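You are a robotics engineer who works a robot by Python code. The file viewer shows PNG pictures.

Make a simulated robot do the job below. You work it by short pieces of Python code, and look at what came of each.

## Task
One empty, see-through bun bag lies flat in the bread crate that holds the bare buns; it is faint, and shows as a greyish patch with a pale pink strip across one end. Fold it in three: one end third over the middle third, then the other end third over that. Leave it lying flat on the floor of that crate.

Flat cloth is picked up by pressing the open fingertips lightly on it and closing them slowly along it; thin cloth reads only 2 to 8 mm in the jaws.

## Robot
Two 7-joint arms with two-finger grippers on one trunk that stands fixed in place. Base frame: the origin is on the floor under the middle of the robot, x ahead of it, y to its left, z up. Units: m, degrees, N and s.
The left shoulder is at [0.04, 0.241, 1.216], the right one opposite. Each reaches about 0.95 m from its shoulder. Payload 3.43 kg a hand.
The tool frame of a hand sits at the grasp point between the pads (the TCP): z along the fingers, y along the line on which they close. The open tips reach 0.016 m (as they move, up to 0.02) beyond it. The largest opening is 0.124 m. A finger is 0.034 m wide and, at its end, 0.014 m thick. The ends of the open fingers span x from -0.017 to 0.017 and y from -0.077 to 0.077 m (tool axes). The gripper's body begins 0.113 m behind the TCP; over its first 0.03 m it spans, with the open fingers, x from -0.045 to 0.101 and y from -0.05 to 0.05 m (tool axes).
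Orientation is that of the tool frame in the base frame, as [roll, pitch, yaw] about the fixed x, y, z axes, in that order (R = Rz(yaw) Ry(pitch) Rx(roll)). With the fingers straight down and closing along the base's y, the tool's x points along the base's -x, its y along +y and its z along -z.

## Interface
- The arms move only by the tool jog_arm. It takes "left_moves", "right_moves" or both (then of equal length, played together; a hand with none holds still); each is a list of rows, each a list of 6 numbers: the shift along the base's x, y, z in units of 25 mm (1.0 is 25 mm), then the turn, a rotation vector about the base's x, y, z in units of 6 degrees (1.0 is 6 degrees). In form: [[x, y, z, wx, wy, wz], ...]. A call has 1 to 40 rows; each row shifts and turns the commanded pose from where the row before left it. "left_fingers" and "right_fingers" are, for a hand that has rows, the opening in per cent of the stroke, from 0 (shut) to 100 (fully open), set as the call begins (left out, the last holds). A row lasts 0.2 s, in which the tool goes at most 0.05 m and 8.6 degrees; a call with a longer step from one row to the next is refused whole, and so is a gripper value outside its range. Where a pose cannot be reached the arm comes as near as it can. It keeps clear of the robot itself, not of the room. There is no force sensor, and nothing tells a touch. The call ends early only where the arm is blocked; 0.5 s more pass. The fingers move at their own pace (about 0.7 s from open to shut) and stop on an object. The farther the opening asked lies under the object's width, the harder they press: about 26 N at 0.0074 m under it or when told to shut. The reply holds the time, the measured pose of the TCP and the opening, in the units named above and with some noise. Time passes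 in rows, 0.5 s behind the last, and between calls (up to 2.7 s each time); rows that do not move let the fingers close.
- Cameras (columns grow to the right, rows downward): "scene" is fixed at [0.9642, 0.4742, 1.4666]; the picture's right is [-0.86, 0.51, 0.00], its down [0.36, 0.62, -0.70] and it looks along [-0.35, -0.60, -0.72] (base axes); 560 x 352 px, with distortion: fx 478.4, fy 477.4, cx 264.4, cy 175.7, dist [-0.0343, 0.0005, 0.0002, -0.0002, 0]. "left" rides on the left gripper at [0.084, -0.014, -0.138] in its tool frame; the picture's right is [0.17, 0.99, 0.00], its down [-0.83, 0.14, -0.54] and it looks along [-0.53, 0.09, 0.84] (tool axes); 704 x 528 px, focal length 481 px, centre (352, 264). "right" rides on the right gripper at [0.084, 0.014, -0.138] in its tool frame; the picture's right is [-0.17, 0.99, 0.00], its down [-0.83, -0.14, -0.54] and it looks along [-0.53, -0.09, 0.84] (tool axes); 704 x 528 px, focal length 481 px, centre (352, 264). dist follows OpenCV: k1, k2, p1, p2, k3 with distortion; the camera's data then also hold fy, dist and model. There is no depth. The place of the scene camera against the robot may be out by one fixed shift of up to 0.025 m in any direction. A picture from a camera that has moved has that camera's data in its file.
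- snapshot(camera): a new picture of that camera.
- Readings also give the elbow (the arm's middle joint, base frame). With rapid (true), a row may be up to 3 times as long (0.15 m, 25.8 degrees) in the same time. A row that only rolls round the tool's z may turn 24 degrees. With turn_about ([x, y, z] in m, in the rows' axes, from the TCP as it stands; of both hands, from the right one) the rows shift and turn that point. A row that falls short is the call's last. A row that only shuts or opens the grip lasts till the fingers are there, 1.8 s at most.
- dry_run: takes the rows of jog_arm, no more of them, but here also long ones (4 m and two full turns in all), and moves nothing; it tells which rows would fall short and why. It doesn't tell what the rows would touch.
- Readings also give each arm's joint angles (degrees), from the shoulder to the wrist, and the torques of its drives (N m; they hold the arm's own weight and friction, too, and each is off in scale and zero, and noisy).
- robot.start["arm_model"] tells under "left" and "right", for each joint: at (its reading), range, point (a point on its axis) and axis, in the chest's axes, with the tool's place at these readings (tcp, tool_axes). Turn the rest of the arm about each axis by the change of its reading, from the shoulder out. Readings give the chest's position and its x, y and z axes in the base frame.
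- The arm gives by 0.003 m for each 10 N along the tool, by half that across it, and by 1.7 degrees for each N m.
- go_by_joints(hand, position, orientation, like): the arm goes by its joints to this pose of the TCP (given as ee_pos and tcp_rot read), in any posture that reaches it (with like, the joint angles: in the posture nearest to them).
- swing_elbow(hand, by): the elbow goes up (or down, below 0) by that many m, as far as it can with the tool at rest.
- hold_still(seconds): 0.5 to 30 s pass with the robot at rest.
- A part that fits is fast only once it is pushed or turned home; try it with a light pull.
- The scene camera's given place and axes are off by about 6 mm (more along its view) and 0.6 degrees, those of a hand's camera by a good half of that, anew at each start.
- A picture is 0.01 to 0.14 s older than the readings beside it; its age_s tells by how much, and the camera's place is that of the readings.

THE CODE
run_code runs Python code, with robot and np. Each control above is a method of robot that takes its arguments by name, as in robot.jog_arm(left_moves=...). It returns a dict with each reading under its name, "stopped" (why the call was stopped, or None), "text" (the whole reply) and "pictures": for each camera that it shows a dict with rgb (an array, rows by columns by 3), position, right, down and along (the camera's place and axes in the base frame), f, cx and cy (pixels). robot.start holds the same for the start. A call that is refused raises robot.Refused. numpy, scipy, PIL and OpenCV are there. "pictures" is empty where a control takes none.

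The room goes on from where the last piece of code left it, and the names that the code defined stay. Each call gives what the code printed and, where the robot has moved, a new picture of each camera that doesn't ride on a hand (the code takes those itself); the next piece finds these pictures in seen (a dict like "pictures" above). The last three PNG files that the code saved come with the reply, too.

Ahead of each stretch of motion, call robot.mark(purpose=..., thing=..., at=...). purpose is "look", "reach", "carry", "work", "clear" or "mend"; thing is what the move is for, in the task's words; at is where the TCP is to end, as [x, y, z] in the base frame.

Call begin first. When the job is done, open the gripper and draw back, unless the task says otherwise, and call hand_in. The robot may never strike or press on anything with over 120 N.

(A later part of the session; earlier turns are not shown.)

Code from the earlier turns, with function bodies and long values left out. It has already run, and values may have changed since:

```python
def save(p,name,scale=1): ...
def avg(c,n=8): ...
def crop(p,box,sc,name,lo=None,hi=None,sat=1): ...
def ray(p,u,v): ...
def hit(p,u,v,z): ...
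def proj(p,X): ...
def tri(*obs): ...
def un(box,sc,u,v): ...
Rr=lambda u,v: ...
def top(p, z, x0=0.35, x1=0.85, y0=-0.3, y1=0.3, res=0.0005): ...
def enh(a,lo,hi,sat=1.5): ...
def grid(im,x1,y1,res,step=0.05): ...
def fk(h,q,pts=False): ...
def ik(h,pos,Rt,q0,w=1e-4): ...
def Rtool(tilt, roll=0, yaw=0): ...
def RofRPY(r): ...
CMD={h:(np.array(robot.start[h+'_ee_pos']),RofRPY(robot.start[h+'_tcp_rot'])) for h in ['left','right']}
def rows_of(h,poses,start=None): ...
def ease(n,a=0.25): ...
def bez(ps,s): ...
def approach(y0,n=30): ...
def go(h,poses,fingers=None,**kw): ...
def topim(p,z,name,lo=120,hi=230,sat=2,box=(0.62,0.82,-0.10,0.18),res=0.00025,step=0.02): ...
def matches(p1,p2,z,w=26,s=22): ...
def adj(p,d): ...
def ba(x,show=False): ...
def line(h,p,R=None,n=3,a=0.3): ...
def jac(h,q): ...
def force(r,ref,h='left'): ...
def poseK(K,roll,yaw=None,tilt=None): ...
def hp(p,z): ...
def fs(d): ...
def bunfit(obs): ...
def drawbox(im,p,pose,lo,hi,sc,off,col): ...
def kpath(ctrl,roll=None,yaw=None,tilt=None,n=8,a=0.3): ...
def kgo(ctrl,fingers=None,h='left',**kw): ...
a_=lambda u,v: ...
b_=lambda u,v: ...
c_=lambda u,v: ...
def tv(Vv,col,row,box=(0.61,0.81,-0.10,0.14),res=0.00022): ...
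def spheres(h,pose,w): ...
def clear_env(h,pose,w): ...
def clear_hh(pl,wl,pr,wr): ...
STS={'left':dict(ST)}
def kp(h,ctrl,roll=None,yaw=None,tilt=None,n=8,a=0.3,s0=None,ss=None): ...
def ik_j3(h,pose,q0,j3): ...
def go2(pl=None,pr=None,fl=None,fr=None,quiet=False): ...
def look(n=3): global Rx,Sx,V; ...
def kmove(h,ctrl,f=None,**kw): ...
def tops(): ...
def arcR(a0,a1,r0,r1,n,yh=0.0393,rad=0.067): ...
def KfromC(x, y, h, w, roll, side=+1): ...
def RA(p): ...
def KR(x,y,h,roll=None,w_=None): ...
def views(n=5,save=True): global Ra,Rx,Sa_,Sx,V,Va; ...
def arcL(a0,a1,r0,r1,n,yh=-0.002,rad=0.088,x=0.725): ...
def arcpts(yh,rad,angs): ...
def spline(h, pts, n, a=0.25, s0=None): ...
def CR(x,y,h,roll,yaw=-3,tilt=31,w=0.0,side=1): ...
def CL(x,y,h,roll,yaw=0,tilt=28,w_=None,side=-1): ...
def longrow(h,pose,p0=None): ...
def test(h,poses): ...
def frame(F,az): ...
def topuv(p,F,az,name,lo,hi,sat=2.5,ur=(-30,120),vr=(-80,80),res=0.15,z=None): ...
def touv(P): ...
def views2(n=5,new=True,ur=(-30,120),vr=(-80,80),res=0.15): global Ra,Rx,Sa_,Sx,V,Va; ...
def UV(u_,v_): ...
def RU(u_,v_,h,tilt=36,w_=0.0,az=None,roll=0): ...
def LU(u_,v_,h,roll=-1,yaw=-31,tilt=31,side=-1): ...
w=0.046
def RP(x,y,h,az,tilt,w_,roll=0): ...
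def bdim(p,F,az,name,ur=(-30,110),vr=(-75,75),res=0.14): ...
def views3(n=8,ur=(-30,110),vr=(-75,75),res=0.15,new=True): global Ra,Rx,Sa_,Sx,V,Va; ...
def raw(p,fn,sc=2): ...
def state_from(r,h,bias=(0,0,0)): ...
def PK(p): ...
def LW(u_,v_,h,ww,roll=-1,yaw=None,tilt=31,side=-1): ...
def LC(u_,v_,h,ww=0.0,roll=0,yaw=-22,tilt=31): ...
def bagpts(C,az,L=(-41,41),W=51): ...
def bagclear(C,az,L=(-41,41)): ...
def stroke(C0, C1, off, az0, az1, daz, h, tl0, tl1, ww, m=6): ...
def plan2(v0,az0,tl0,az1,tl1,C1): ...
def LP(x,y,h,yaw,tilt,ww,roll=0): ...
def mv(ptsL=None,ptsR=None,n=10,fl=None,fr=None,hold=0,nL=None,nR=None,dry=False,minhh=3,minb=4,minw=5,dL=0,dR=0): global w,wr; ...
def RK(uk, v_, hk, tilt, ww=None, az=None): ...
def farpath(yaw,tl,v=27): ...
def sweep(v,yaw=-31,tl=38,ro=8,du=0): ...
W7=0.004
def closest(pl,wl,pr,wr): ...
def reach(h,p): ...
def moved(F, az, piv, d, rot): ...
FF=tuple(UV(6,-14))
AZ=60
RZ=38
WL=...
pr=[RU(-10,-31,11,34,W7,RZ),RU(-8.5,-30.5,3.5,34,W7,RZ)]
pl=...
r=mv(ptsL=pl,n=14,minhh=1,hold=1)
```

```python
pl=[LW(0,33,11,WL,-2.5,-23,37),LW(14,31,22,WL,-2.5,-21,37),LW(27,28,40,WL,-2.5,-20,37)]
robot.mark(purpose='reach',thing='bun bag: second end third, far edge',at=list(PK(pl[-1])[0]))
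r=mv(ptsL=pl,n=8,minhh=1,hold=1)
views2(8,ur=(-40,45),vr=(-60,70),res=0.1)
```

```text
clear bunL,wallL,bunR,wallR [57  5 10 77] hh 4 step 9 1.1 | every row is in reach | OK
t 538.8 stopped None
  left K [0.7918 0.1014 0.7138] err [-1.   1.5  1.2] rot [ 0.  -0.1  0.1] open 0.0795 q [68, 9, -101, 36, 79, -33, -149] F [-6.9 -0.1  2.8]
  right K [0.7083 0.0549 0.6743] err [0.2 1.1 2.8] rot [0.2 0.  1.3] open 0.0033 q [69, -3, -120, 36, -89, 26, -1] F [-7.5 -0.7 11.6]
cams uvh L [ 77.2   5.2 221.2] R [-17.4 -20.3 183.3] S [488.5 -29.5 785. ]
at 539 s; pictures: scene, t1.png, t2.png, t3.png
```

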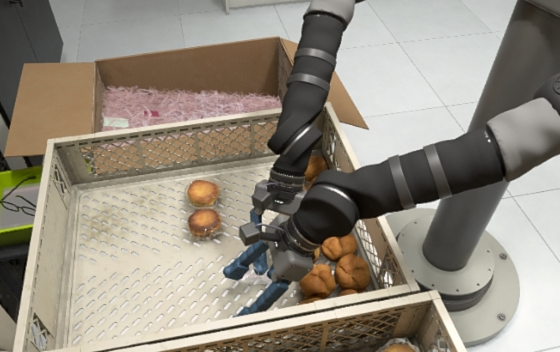

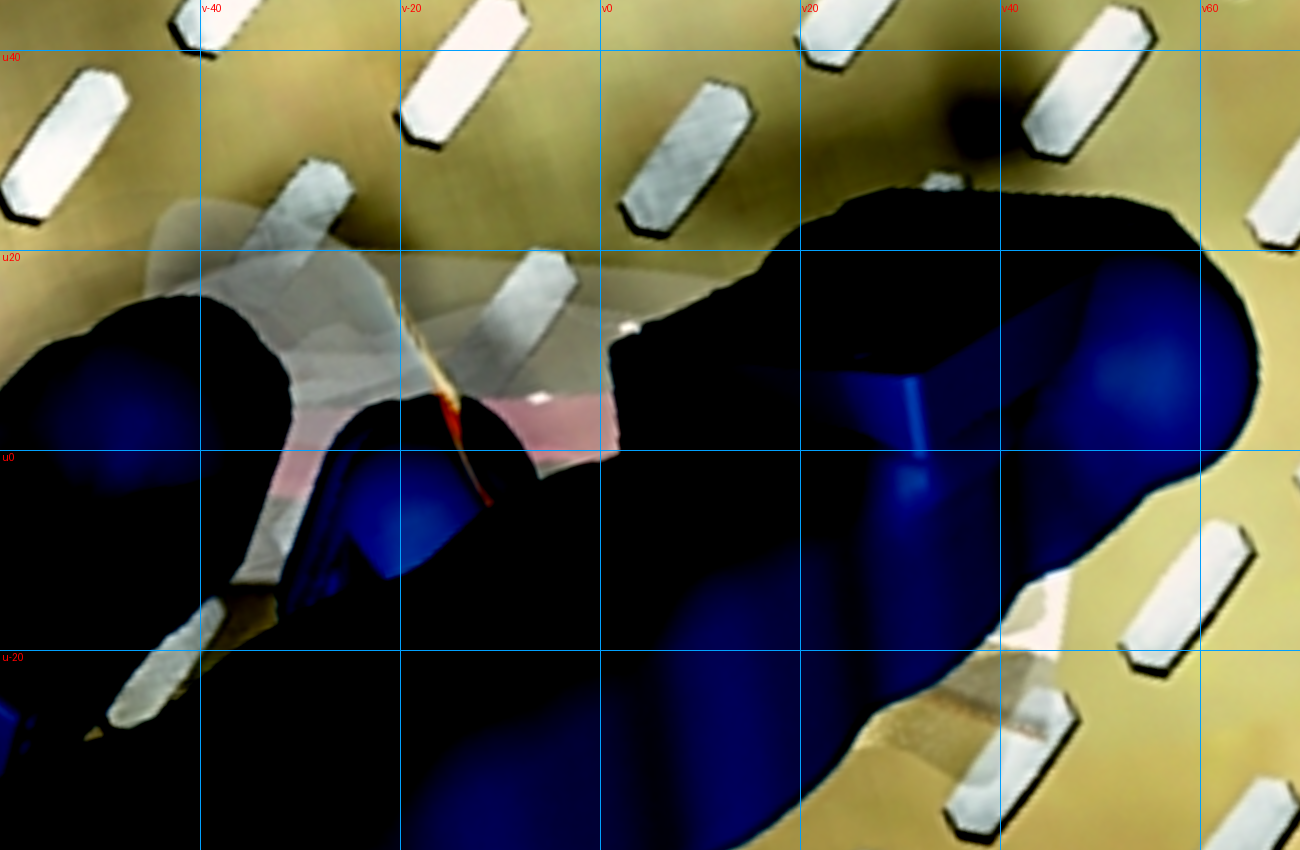

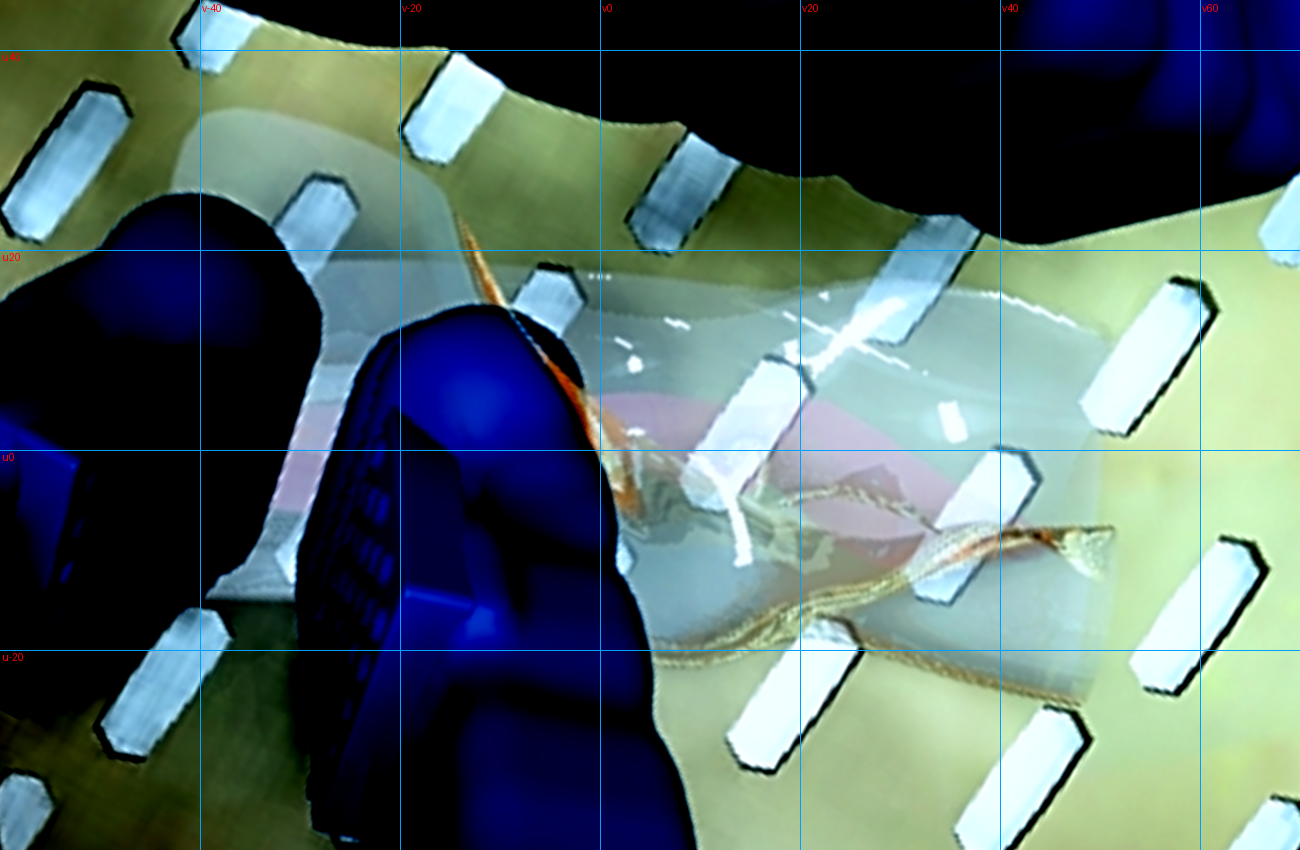

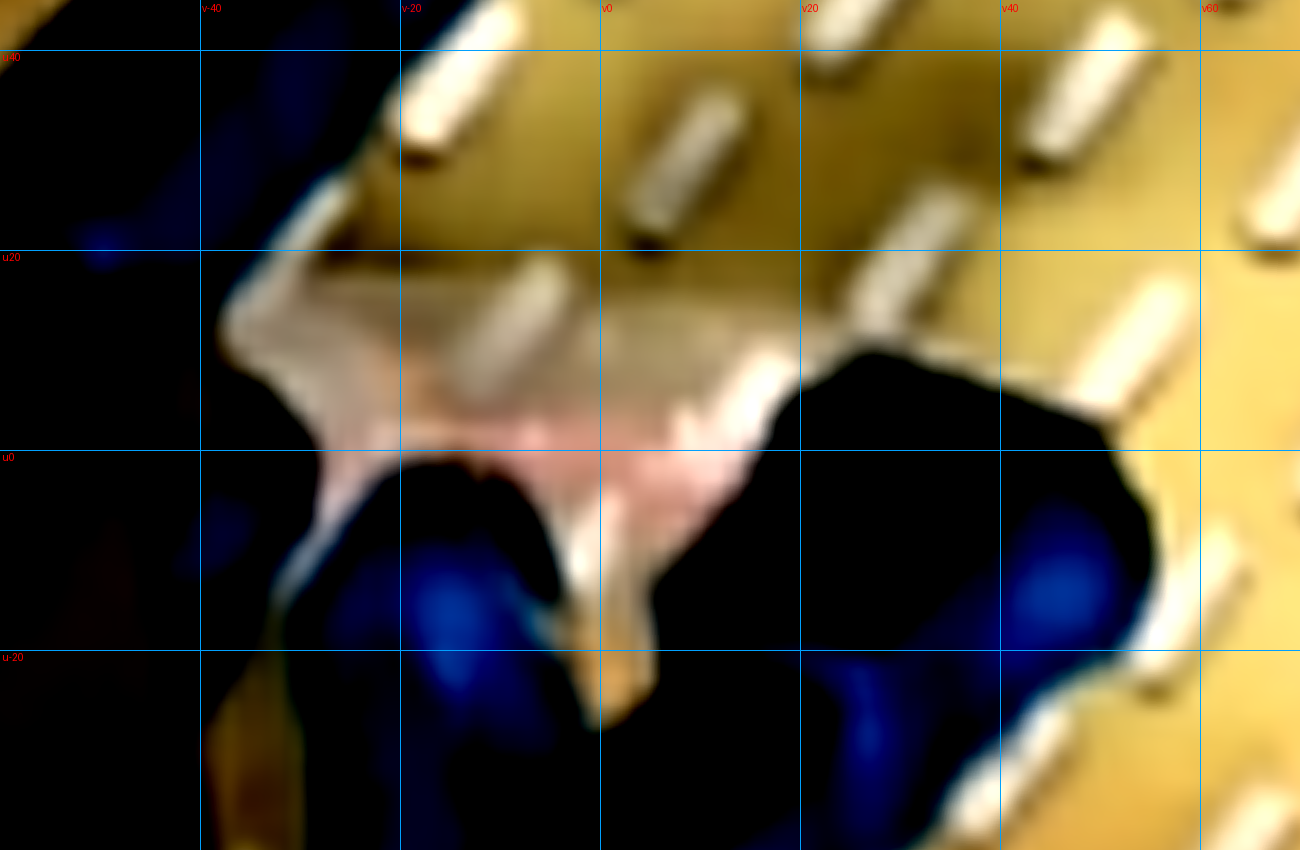

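```python
F1,A1=FF,AZ
for d in [(0,0),(-10,2),(-18,4)]:
    FF,AZ=moved(F1,A1,(0,0),d,0)
    print('d',d)
    for az,tl in [(52,36),(52,40),(48,38)]:
        Rp=RU(-11,6,4,tl,0.052,az)
        print('  ',az,tl,reach('right',Rp)[:40],clear_env('right',PK(Rp),0.052)[:2],[closest(PK(LW(lu,4,lh,0.08,-2.5,-26,34)),0.08,PK(Rp),0.052)[0] for lu,lh in [(14,3.5),(6,3.5),(0,3.5),(0,25),(-6,25)]])
FF,AZ=F1,A1
```

```text
d (0, 0)
   52 36 (row 7: the arm is stretched; short by 0 (26, 114) [3, -1, -4, 5, 3]
   52 40 (row 9: the arm is stretched; short by 0 (24, 115) [3, 1, -2, 7, 5]
   48 38 (row 9: the arm is stretched; short by 0 (25, 113) [2, -2, -4, 5, 3]
d (-10, 2)
   52 36 (row 8: the arm is stretched; short by 0 (25, 125) [3, -1, -4, 5, 3]
   52 40 ok (24, 125) [3, 1, -2, 7, 5]
   48 38 ok (24, 121) [2, -2, -4, 5, 3]
d (-18, 4)
   52 36 ok (25, 133) [3, -1, -4, 5, 3]
   52 40 ok (24, 127) [3, 1, -2, 7, 5]
   48 38 ok (25, 122) [2, -2, -4, 5, 3]
at 539 s; pictures: scene
```

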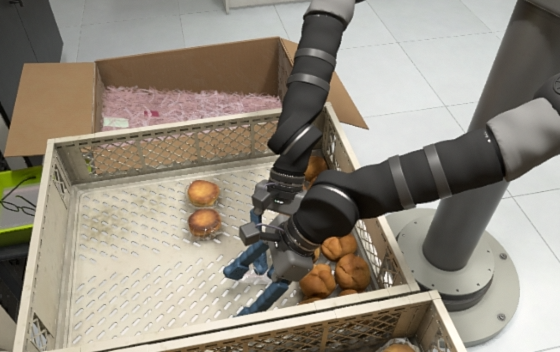

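```python
FF,AZ=moved(F1,A1,(0,0),(-18,4),0)
for ww,rv in [(0.052,2),(0.058,1),(0.058,-2)]:
  for az,tl in [(54,38),(58,40)]:
    Rp=RU(-12,rv,4,tl,ww,az)
    print(ww,rv,az,tl,reach('right',RU(-12,rv+4,4,tl,ww,az))[:30])
    for lv in (-3,1,5):
        print('    lv',lv,[closest(PK(LW(lu,lv,lh,0.08,-2.5,-28,32)),0.08,PK(Rp),ww)[0] for lu,lh in [(14,3.5),(6,3.5),(0,3.5),(0,25),(-8,25)]],closest(PK(LW(4,lv,3.5,0.08,-2.5,-28,32)),0.08,PK(Rp),ww)[1:])
print(reach('left',LW(14,1,4,0.08,-2.5,-28,32)),reach('left',LW(14,1,4,0.08,-2.5,-30,30)))
FF,AZ=F1,A1
mv(ptsR=[RU(-26.5,-25.5,3.5,34,W7,RZ)],n=7,dry=True)
```

```text
0.052 2 54 38 ok
    lv -3 [2, 0, -3, 7, 3] ([1.0, -20.0, 40.0], [-11.0, -35.0, 35.0])
    lv 1 [6, 3, 1, 10, 6] ([1.0, -16.0, 40.0], [-11.0, -35.0, 35.0])
    lv 5 [6, 2, 1, 7, 2] ([3.0, 20.0, 17.0], [-2.0, 38.0, 19.0])
0.052 2 58 40 (row 8: the arm is stretched; 
    lv -3 [4, 2, -1, 8, 5] ([1.0, -20.0, 40.0], [-6.0, -35.0, 25.0])
    lv 1 [7, 5, 2, 9, 6] ([3.0, 16.0, 17.0], [0.0, 37.0, 20.0])
    lv 5 [4, 1, 0, 6, 2] ([3.0, 20.0, 17.0], [0.0, 37.0, 20.0])
0.058 1 54 38 ok
    lv -3 [6, 3, 0, 9, 5] ([1.0, -20.0, 40.0], [-10.0, -39.0, 35.0])
    lv 1 [9, 6, 3, 11, 7] ([2.0, -23.0, 52.0], [-10.0, -39.0, 35.0])
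    lv 5 [8, 4, 3, 8, 4] ([3.0, 20.0, 17.0], [-2.0, 40.0, 19.0])
0.058 1 58 40 (row 9: the arm is stretched; 
    lv -3 [7, 5, 2, 11, 7] ([1.0, -20.0, 40.0], [-14.0, -39.0, 35.0])
    lv 1 [9, 7, 5, 11, 7] ([3.0, 16.0, 17.0], [-0.0, 39.0, 20.0])
    lv 5 [6, 3, 2, 7, 3] ([3.0, 20.0, 17.0], [-0.0, 39.0, 20.0])
0.058 -2 54 38 ok
    lv -3 [8, 5, 3, 11, 8] ([1.0, -20.0, 40.0], [-10.0, -42.0, 35.0])
    lv 1 [9, 5, 4, 9, 5] ([3.0, 16.0, 17.0], [-2.0, 37.0, 19.0])
    lv 5 [6, 1, 0, 6, 1] ([3.0, 20.0, 17.0], [-2.0, 37.0, 19.0])
0.058 -2 58 40 (row 9: the arm is stretched; 
    lv -3 [10, 7, 4, 11, 8] ([1.0, -20.0, 40.0], [-14.0, -42.0, 35.0])
    lv 1 [7, 4, 3, 8, 4] ([3.0, 16.0, 17.0], [-0.0, 36.0, 20.0])
    lv 5 [4, 0, -1, 5, 1] ([3.0, 20.0, 17.0], [-0.0, 36.0, 20.0])
ok (row 9: joint 7 at its end (1 is at the shoulder); short by 0.005 m and 1.0 degrees; another posture of the ar
clear bunL,wallL,bunR,wallR [76  5  7 77] hh 9 step 4 0.0 | every row is in reach | OK
at 539 s; pictures: scene
```

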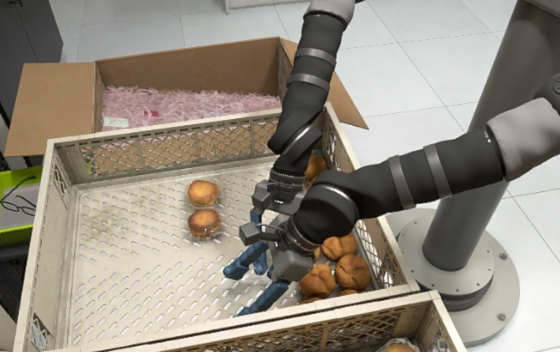

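```python
pr=[RU(-28.5,-25,3.8,34,W7,RZ)]
FF,AZ=moved(F1,A1,(0,0),(-20,5.5),0)
pl=[LW(30,10,24,WL,-2.5,-26,34)]
robot.mark(purpose='carry',thing='bun bag: into reach of the right hand',at=list(PK(pr[-1])[0]))
r=mv(ptsR=pr,ptsL=pl,n=7)
if r is not None:
    pr=[RU(-10,-30,13,34,W7,RZ),RU(-28,-24,30,35,W7,43),RU(-52,-4,34,36,W7,51)]
    pl=[LW(18,5,18,WL,-2.5,-27,33),LW(13.5,4,11,WL,-2.5,-27,33),LW(13,4,3.8,WL,-2.5,-27,33)]
    robot.mark(purpose='reach',thing='bun bag: hold at first crease',at=list(PK(pl[-1])[0]))
    r=mv(ptsR=pr,ptsL=pl,nR=11,nL=8,dL=4)
views2(6,ur=(-45,45),vr=(-70,70),res=0.11)
```

```text
clear bunL,wallL,bunR,wallR [65  5  8 77] hh 9 step 5 1.2 | every row is in reach | OK
t 540.6 stopped None
  left K [0.7763 0.0911 0.698 ] err [-1.7  1.5  1.4] rot [0.2 0.1 0.4] open 0.0795 q [66, 7, -97, 33, 87, -36, -164] F [-9.3 -0.   5. ]
  right K [0.703  0.0351 0.6737] err [0.  1.3 1.9] rot [ 0.2 -0.2  1.3] open 0.0033 q [71, 1, -123, 43, -93, 23, 6] F [-7.8  0.7 11.5]
clear bunL,wallL,bunR,wallR [52 19  9 79] hh 17 step 9 2.1 | every row is in reach | OK
t 543.3 stopped None
  left K [0.764  0.0797 0.6796] err [-1.   2.4  3.3] rot [-0.1  0.   0.3] open 0.0795 q [64, 6, -97, 32, 86, -35, -165] F [-5.8  0.1  5.8]
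  right K [ 0.7038 -0.0173  0.7014] err [-0.3 -0.1 -0.6] rot [-0.2  0.1  1.1] open 0.004 q [71, 12, -111, 50, -80, 29, -31] F [-1.2  2.6 -1.6]
cams uvh L [ 67.6  -1.9 185.7] R [-64.9   6.7 210.8] S [508.5 -35.  785. ]
at 543 s; pictures: scene, t1.png, t2.png, t3.png
```

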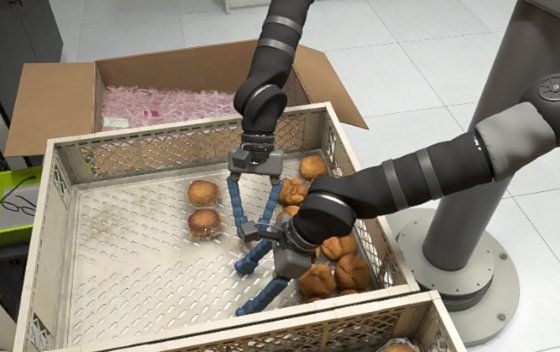

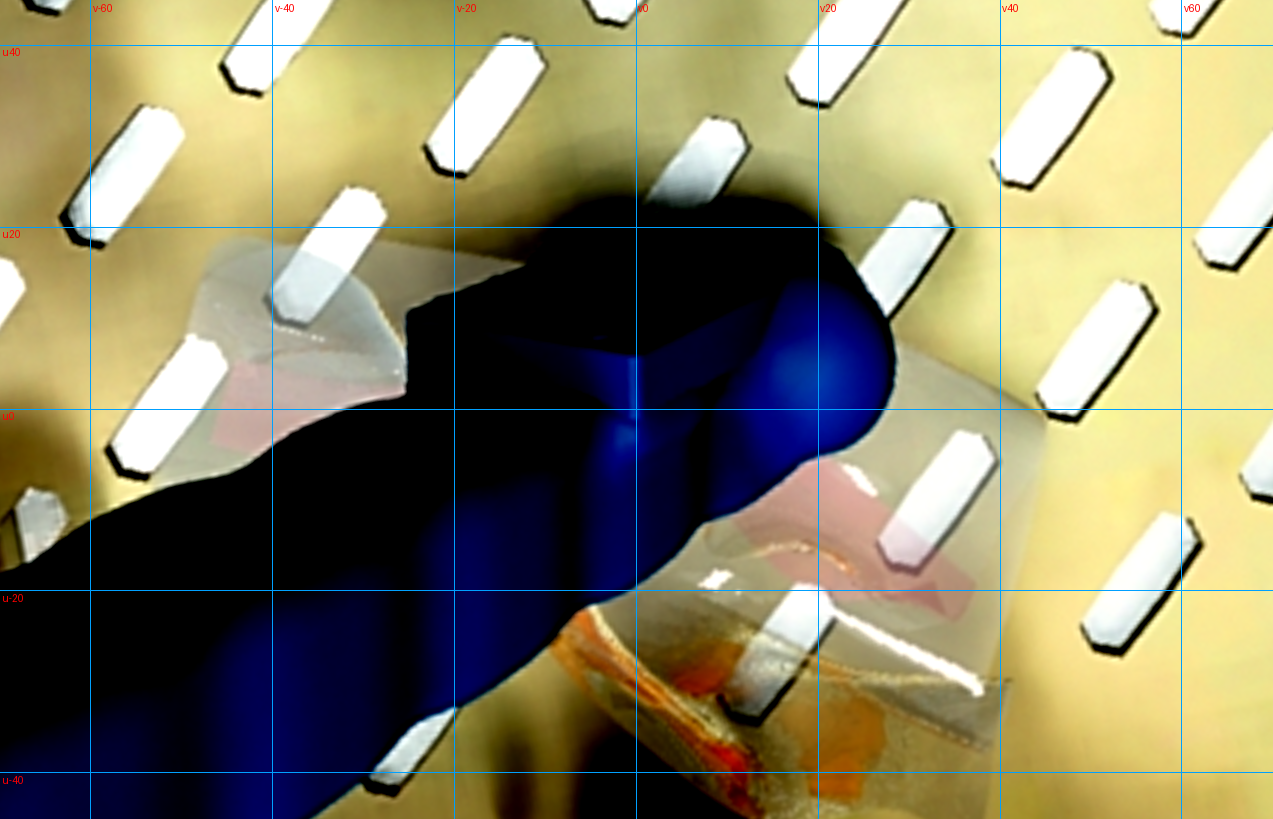

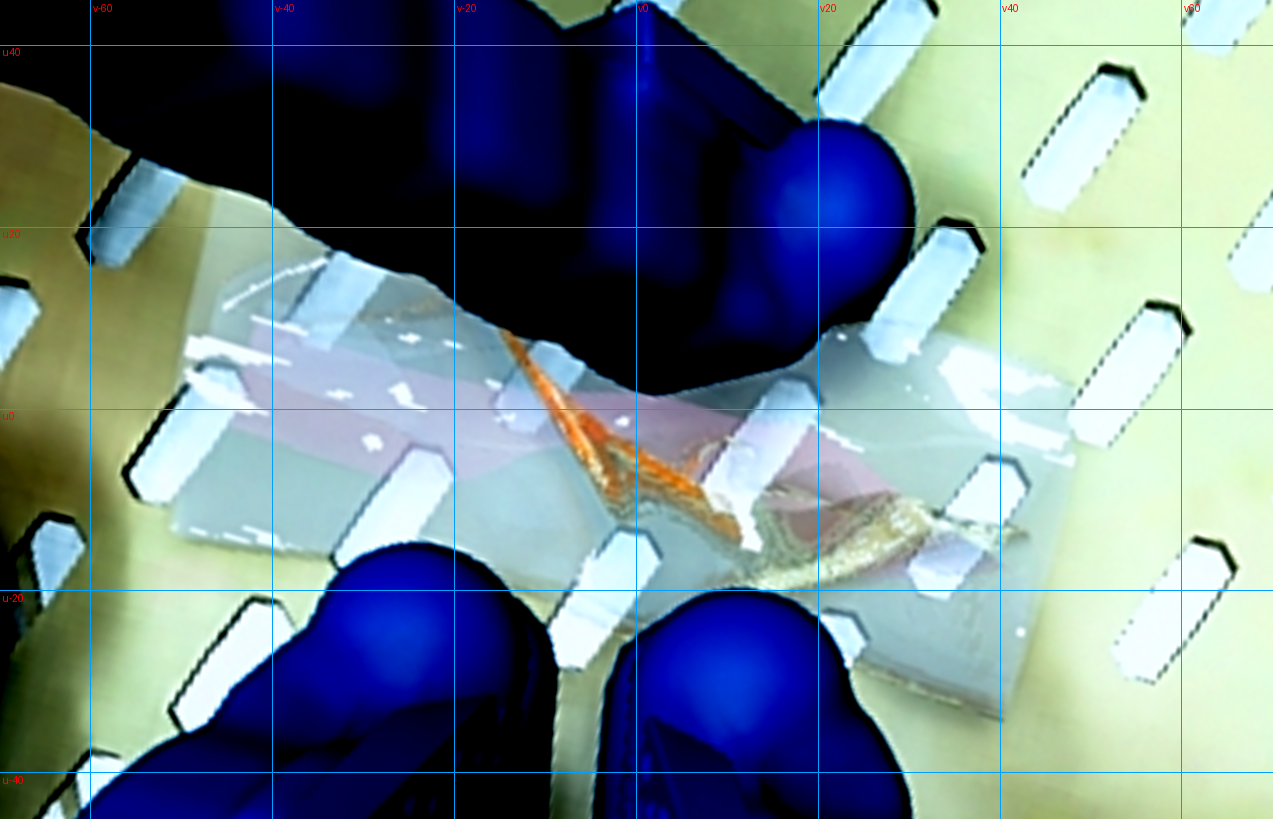

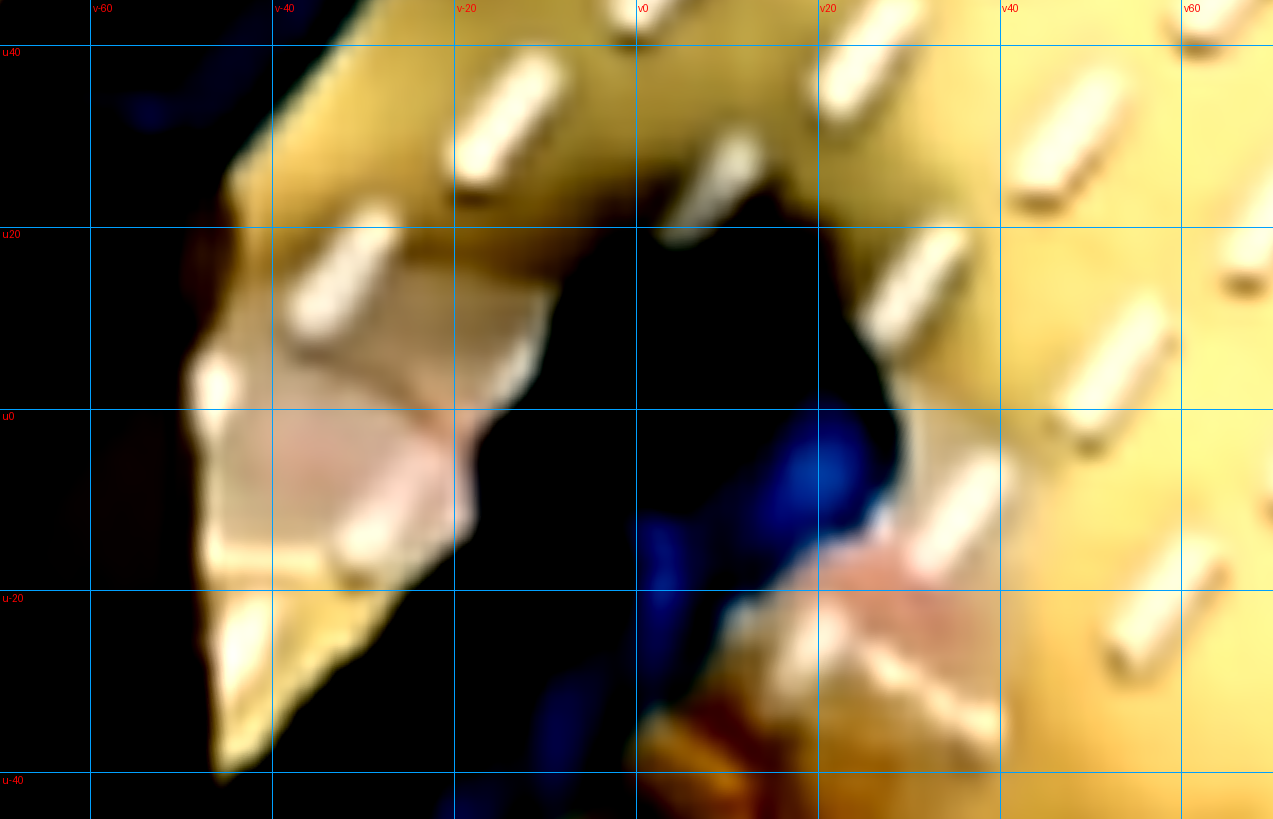

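```python
FF=tuple(UV(-6,-4)); AZ=48
views2(new=False,ur=(-55,45),vr=(-70,70),res=0.11)
print(touv(STS['right']['K']), touv(spheres('left',CMD['left'],w)[0][0]),touv(spheres('left',CMD['left'],w)[0][2]),touv(spheres('left',CMD['left'],w)[0][21]),touv(spheres('left',CMD['left'],w)[0][23]))
```

```text
cams uvh L [ 72.5 -13.2 185.7] R [-55.4  22.7 210.8] S [ 496.8 -137.3  785. ]
[-45.    9.6  33.5] [112.7 -21.2  12.2] [116.2  -6.5  22. ] [19.1  3.9  8. ] [22.6 18.6 17.8]
at 543 s; pictures: t1.png, t2.png, t3.png
```

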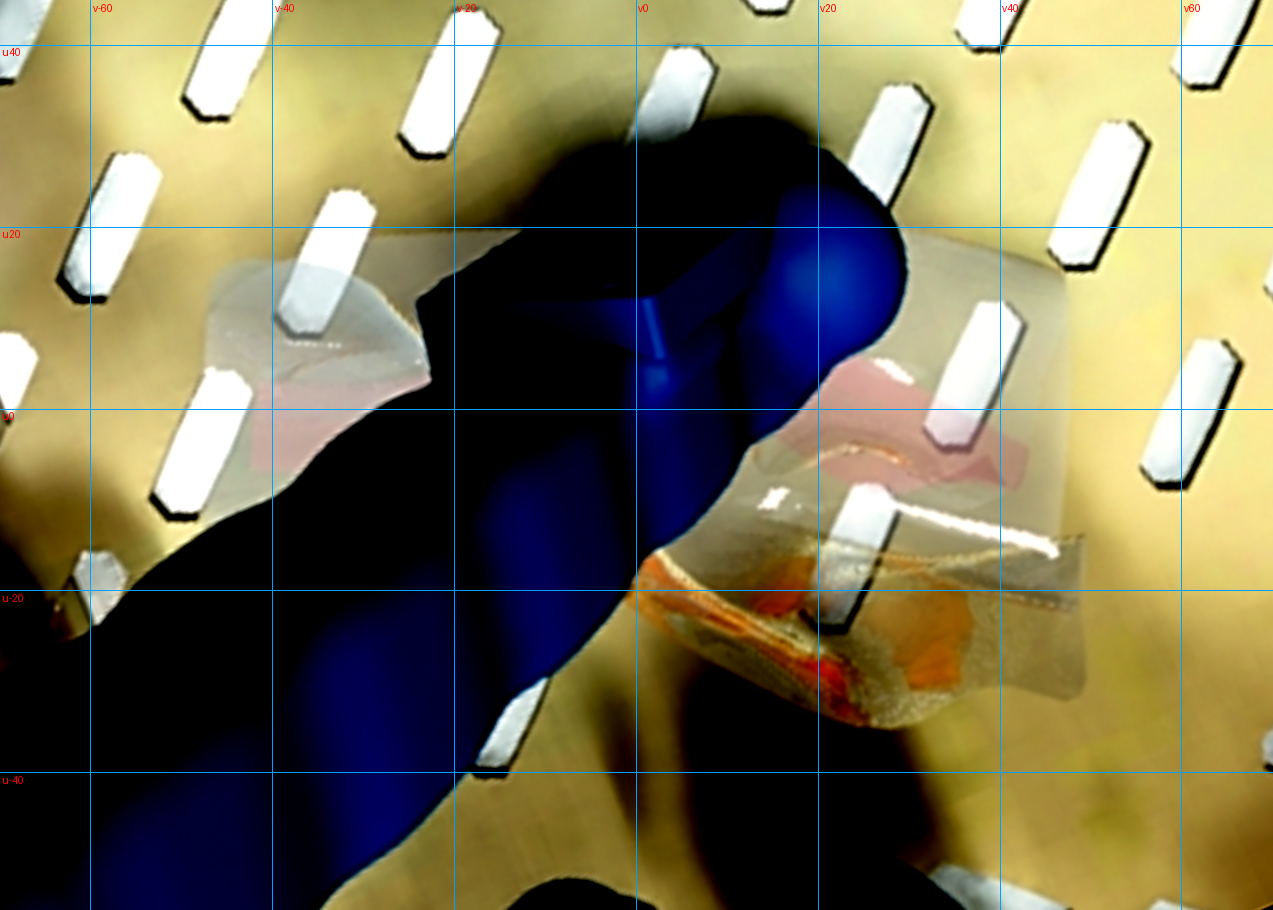

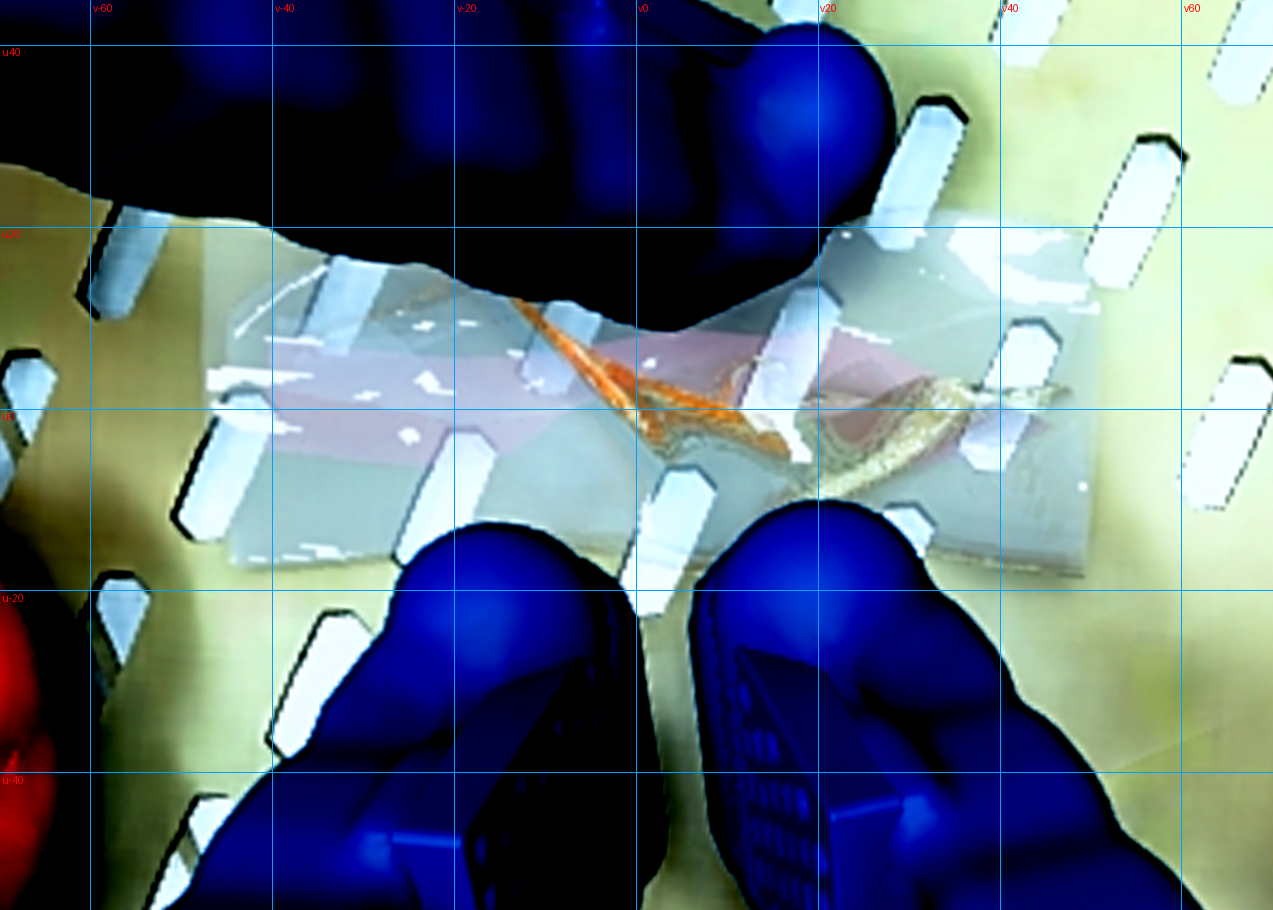

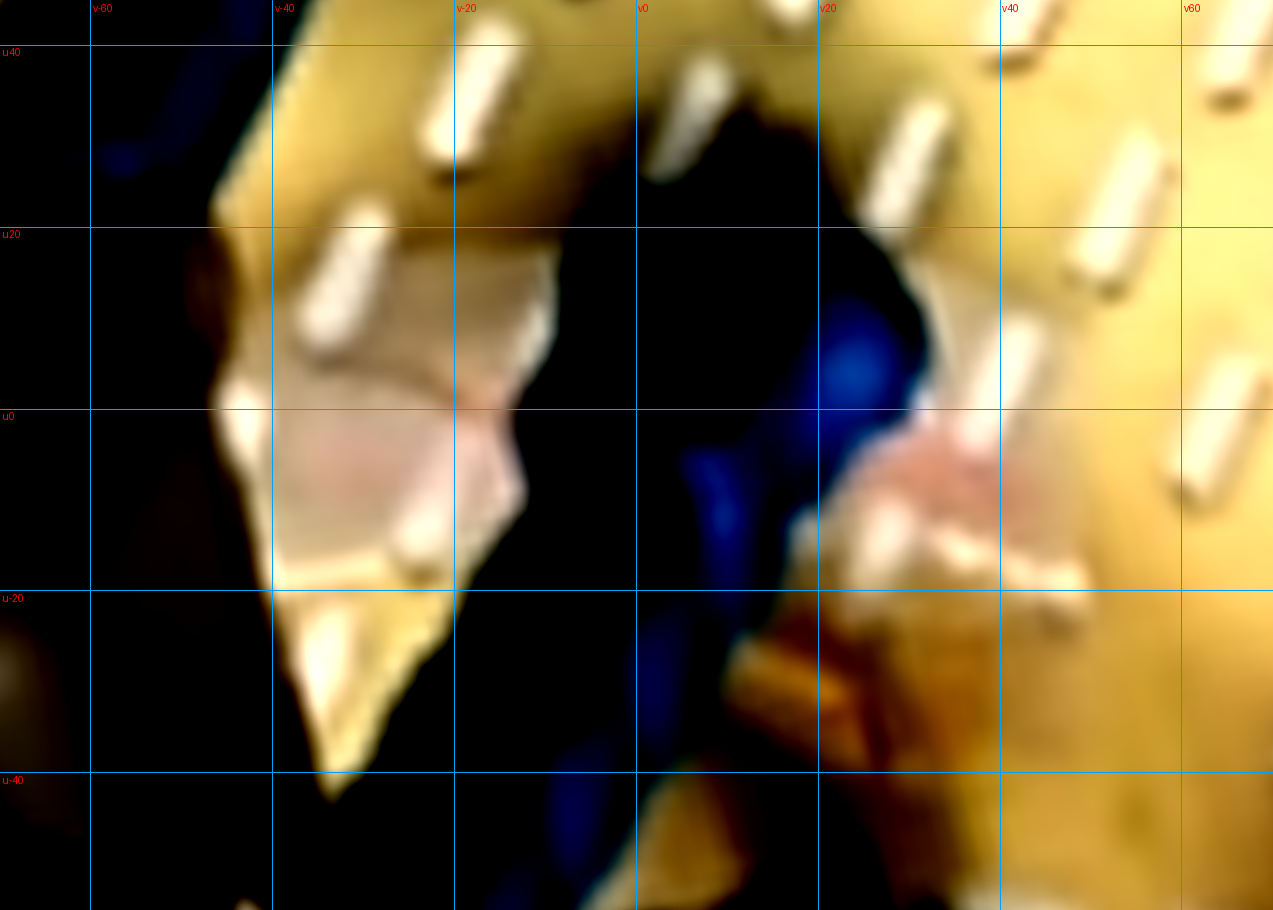

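```python
for yaw,tl,WLx in [(-27,33,0.08),(-32,35,0.08),(-34,37,0.08),(-32,35,0.095)]:
    print(yaw,tl,WLx,reach('left',LW(14,3,4,WLx,-2.5,yaw,tl))[:28],clear_env('left',PK(LW(20,3,10,WLx,-2.5,yaw,tl)),WLx)[:2])
    for ww,rv,az in [(0.056,1,48),(0.056,1,53),(0.060,0,50)]:
        Rp=RU(-11,rv,4,38,ww,az)
        print('   ',ww,rv,az,reach('right',RU(-11,rv+4,4,38,ww,az))[:20],[[closest(PK(LW(lu,lv,lh,WLx,-2.5,yaw,tl)),WLx,PK(Rp),ww)[0] for lu,lh in [(14,3.5),(6,3.5),(0,25)]] for lv in (3,6)])
```

```text
-27 33 0.08 ok (54, 35)
    0.056 1 48 ok [[7, 4, 9], [5, 1, 6]]
    0.056 1 53 ok [[4, 2, 7], [2, -1, 4]]
    0.06 0 50 ok [[7, 4, 9], [4, 1, 6]]
-32 35 0.08 ok (53, 34)
    0.056 1 48 ok [[7, 4, 8], [4, 1, 6]]
    0.056 1 53 ok [[4, 2, 7], [1, -1, 4]]
    0.06 0 50 ok [[6, 4, 8], [4, 1, 6]]
-34 37 0.08 ok (52, 31)
    0.056 1 48 ok [[7, 3, 8], [4, 1, 6]]
    0.056 1 53 ok [[4, 2, 7], [1, -1, 4]]
    0.06 0 50 ok [[6, 4, 8], [4, 1, 6]]
-32 35 0.095 ok (54, 22)
    0.056 1 48 ok [[7, 4, 8], [4, 1, 6]]
    0.056 1 53 ok [[4, 2, 7], [1, -1, 4]]
    0.06 0 50 ok [[6, 4, 8], [4, 1, 6]]
at 543 s; pictures: scene
```

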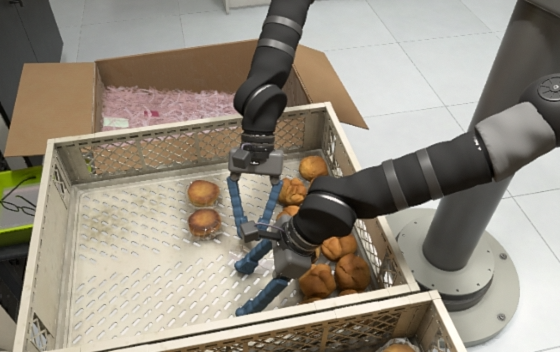

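```python
W8=0.054; RZ=47
pl=[LW(18.5,3,10,WL,-2.5,-29,33.5),LW(14,2,10,WL,-2.5,-31,34),LW(12.5,2,3.8,WL,-2.5,-31,34)]
pr=[RK(-31,5,33,37,W8,RZ)]
robot.mark(purpose='reach',thing='bun bag: hold at first crease',at=list(PK(pl[-1])[0]))
r=mv(ptsL=pl,ptsR=pr,nL=7,nR=5,fr=W8*1000/1.24)
if r is not None:
    pr=[RK(-19,5,32,37,W8,RZ),RK(-11,5,29,37,W8,RZ),RK(-4,5,25,37,W8,RZ)]
    robot.mark(purpose='work',thing='bun bag: second end third, far side',at=list(PK(RU(-11.5,5,3.8,37,W8,RZ))[0]))
    r=mv(ptsR=pr,n=8,minhh=1)
views2(6,ur=(-45,45),vr=(-70,70),res=0.11)
```

```text
clear bunL,wallL,bunR,wallR [ 46  35  18 109] hh 22 step 4 1.7 | every row is in reach | OK
t 545.0 stopped None
  left K [0.7601 0.072  0.6799] err [-1.3  0.7  3.5] rot [0.1 0.1 0.1] open 0.0795 q [64, 7, -95, 33, 88, -34, -172] F [-6.9  0.8  5.2]
  right K [ 0.7    -0.0154  0.6927] err [-0.4 -1.   0. ] rot [-0.1  0.4  1. ] open 0.0534 q [72, 12, -115, 53, -84, 23, -17] F [-3.6  1.7  0.7]
clear bunL,wallL,bunR,wallR [ 46  42  17 110] hh 2 step 5 0.0 | every row is in reach | OK
t 547.0 stopped None
  left K [0.7599 0.0722 0.6798] err [-1.5  0.9  3.4] rot [0.1 0.1 0.2] open 0.0795 q [63, 7, -95, 33, 88, -34, -172] F [-6.3  0.2  6. ]
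  right K [0.7177 0.0063 0.6857] err [-0.8  0.7  1. ] rot [0.1 0.4 1.1] open 0.0534 q [68, 6, -109, 40, -80, 28, -30] F [-2.2  1.3  0.5]
cams uvh L [ 64.5 -13.2 187.1] R [-33.   18.1 194.8] S [ 496.8 -137.3  785. ]
at 547 s; pictures: scene, t1.png, t2.png, t3.png
```

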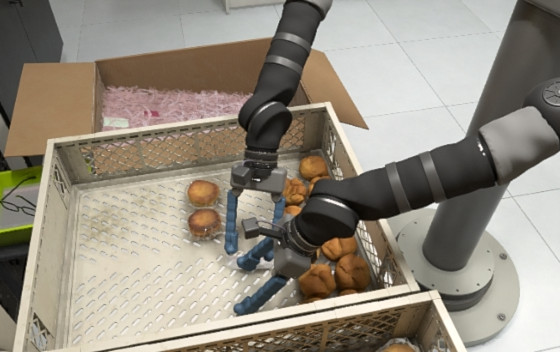

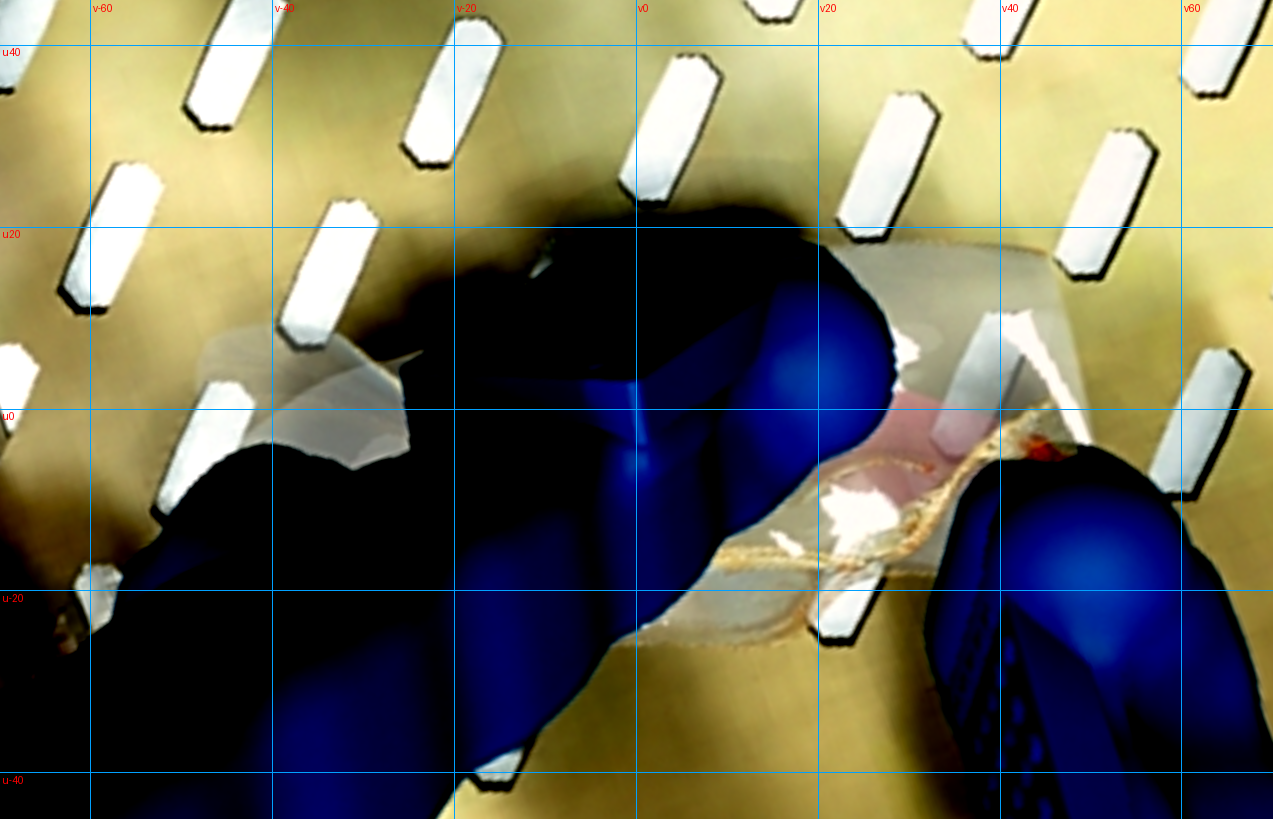

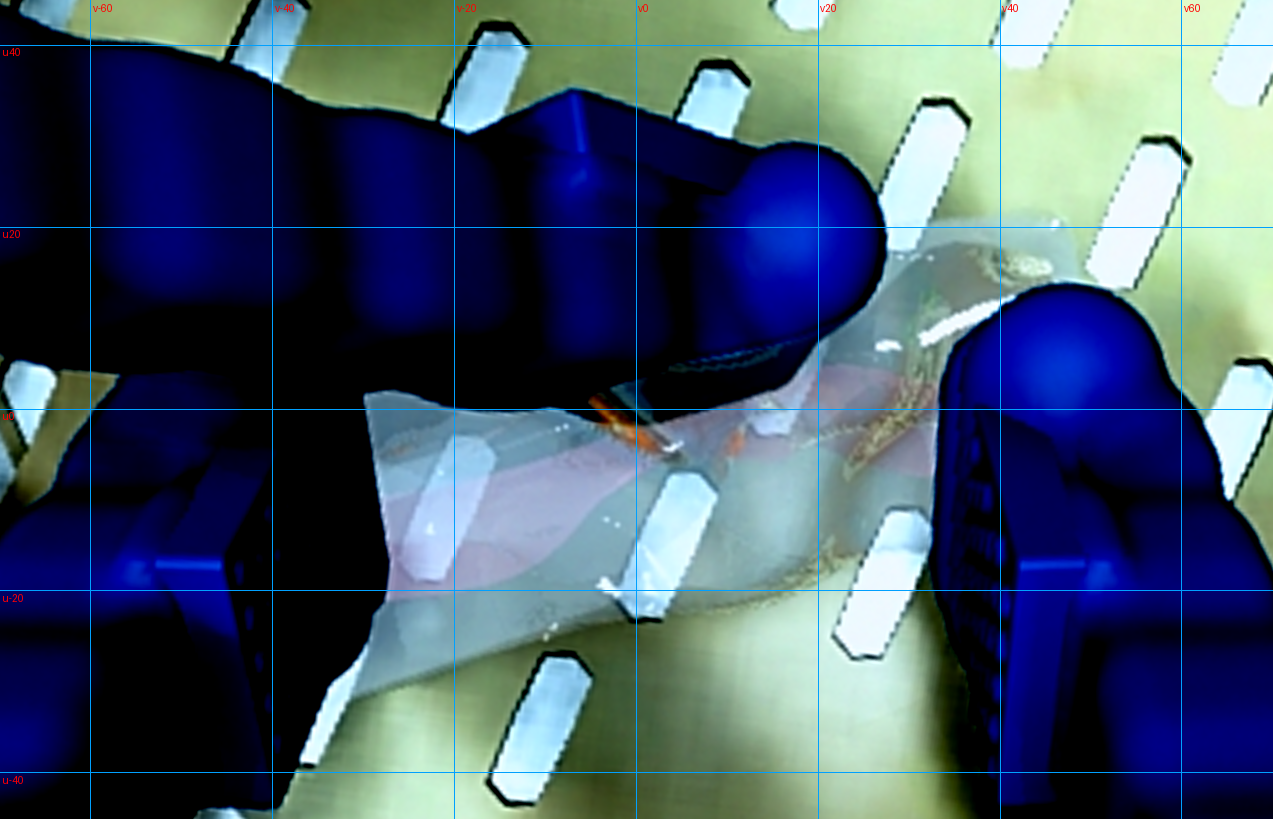

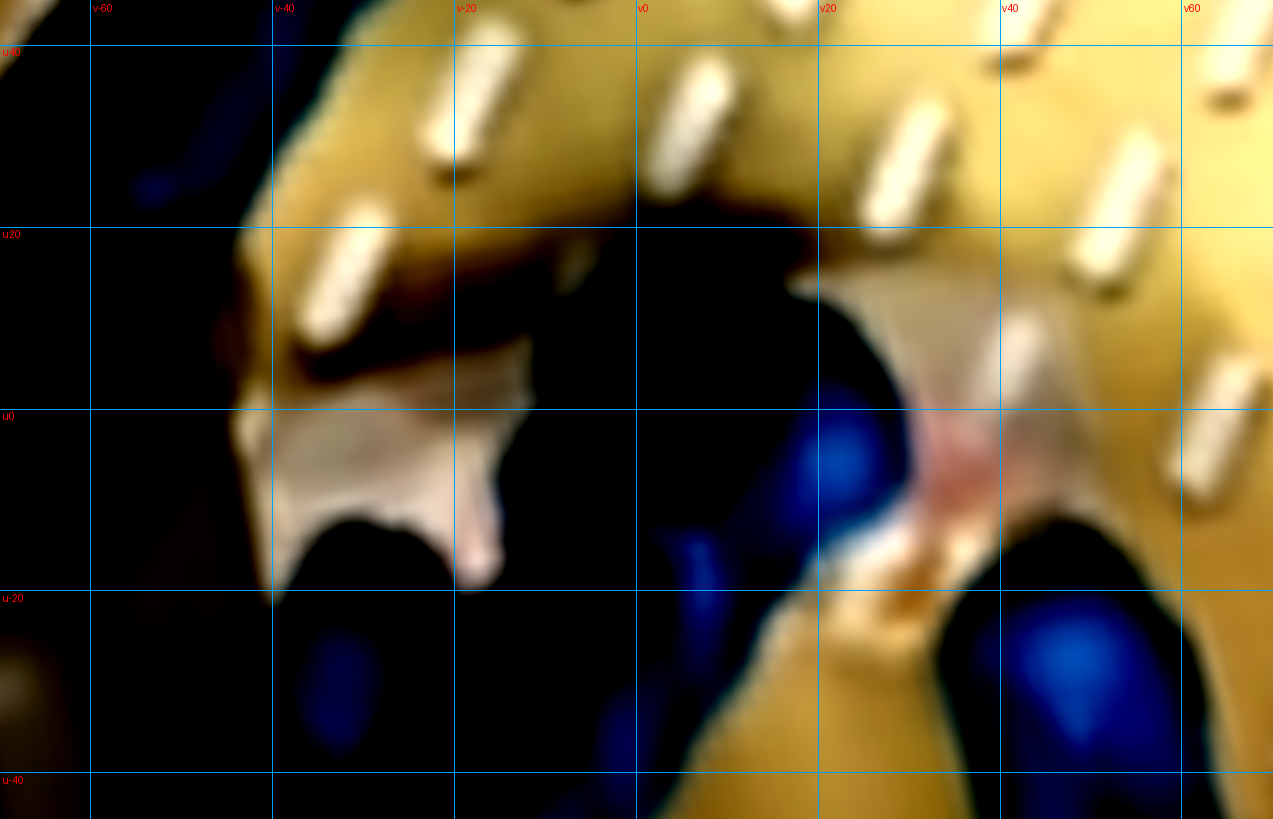

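```python
pA=RU(-16,5,8.3,37,W8,RZ,roll=7); pB=RU(-10,5,3.6,37,W8,RZ)
for p in (pA,pB):
    c=spheres('right',PK(p),W8)[0]; print(touv(c[0]),touv(c[21]),closest(CMD['left'],w,PK(p),W8))
r=mv(ptsR=[pA,pB],n=10,minhh=0,dry=True)
```

```text
[-15.8 -30.5   8.2] [-17.   40.   16.8] (8, [8.0, -8.0, 28.0], [-1.0, -32.0, 19.0])
[ -9.8 -30.5   7.8] [-11.   40.5   7.8] (5, [7.0, -16.0, 40.0], [-3.0, -33.0, 24.0])
clear bunL,wallL,bunR,wallR [46 42 13 92] hh 3 step 2 2.4 | every row is in reach | OK
at 547 s; pictures: scene
```

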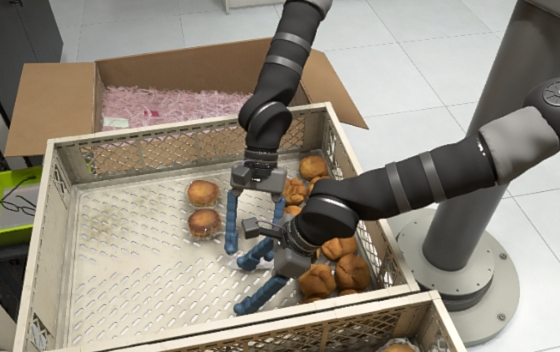

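```python
pB=RU(-9,5,3.6,37,W8,RZ)
robot.mark(purpose='work',thing='bun bag: press second end third, both sides',at=list(PK(pB)[0]))
r=mv(ptsR=[pA,RU(-11,5,7,37,W8,RZ,roll=5),pB],n=11,minhh=0,hold=1)
views2(6,ur=(-45,45),vr=(-70,70),res=0.11)
```

```text
clear bunL,wallL,bunR,wallR [46 42 13 92] hh 3 step 2 2.3 | every row is in reach | OK
t 549.6 stopped None
  left K [0.7599 0.0723 0.6798] err [-1.5  1.   3.4] rot [0.1 0.1 0.2] open 0.0792 q [63, 7, -95, 33, 88, -34, -172] F [-5.5  0.8  5. ]
  right K [0.7258 0.0121 0.6783] err [ 1.  -0.5  4.2] rot [ 0.1 -0.   1.2] open 0.0534 q [65, 3, -105, 32, -76, 30, -39] F [-1.7 -0.1  6.2]
cams uvh L [ 64.4 -13.2 187.2] R [-24.3  18.7 185.9] S [ 496.8 -137.3  785. ]
at 550 s; pictures: scene, t1.png, t2.png, t3.png
```

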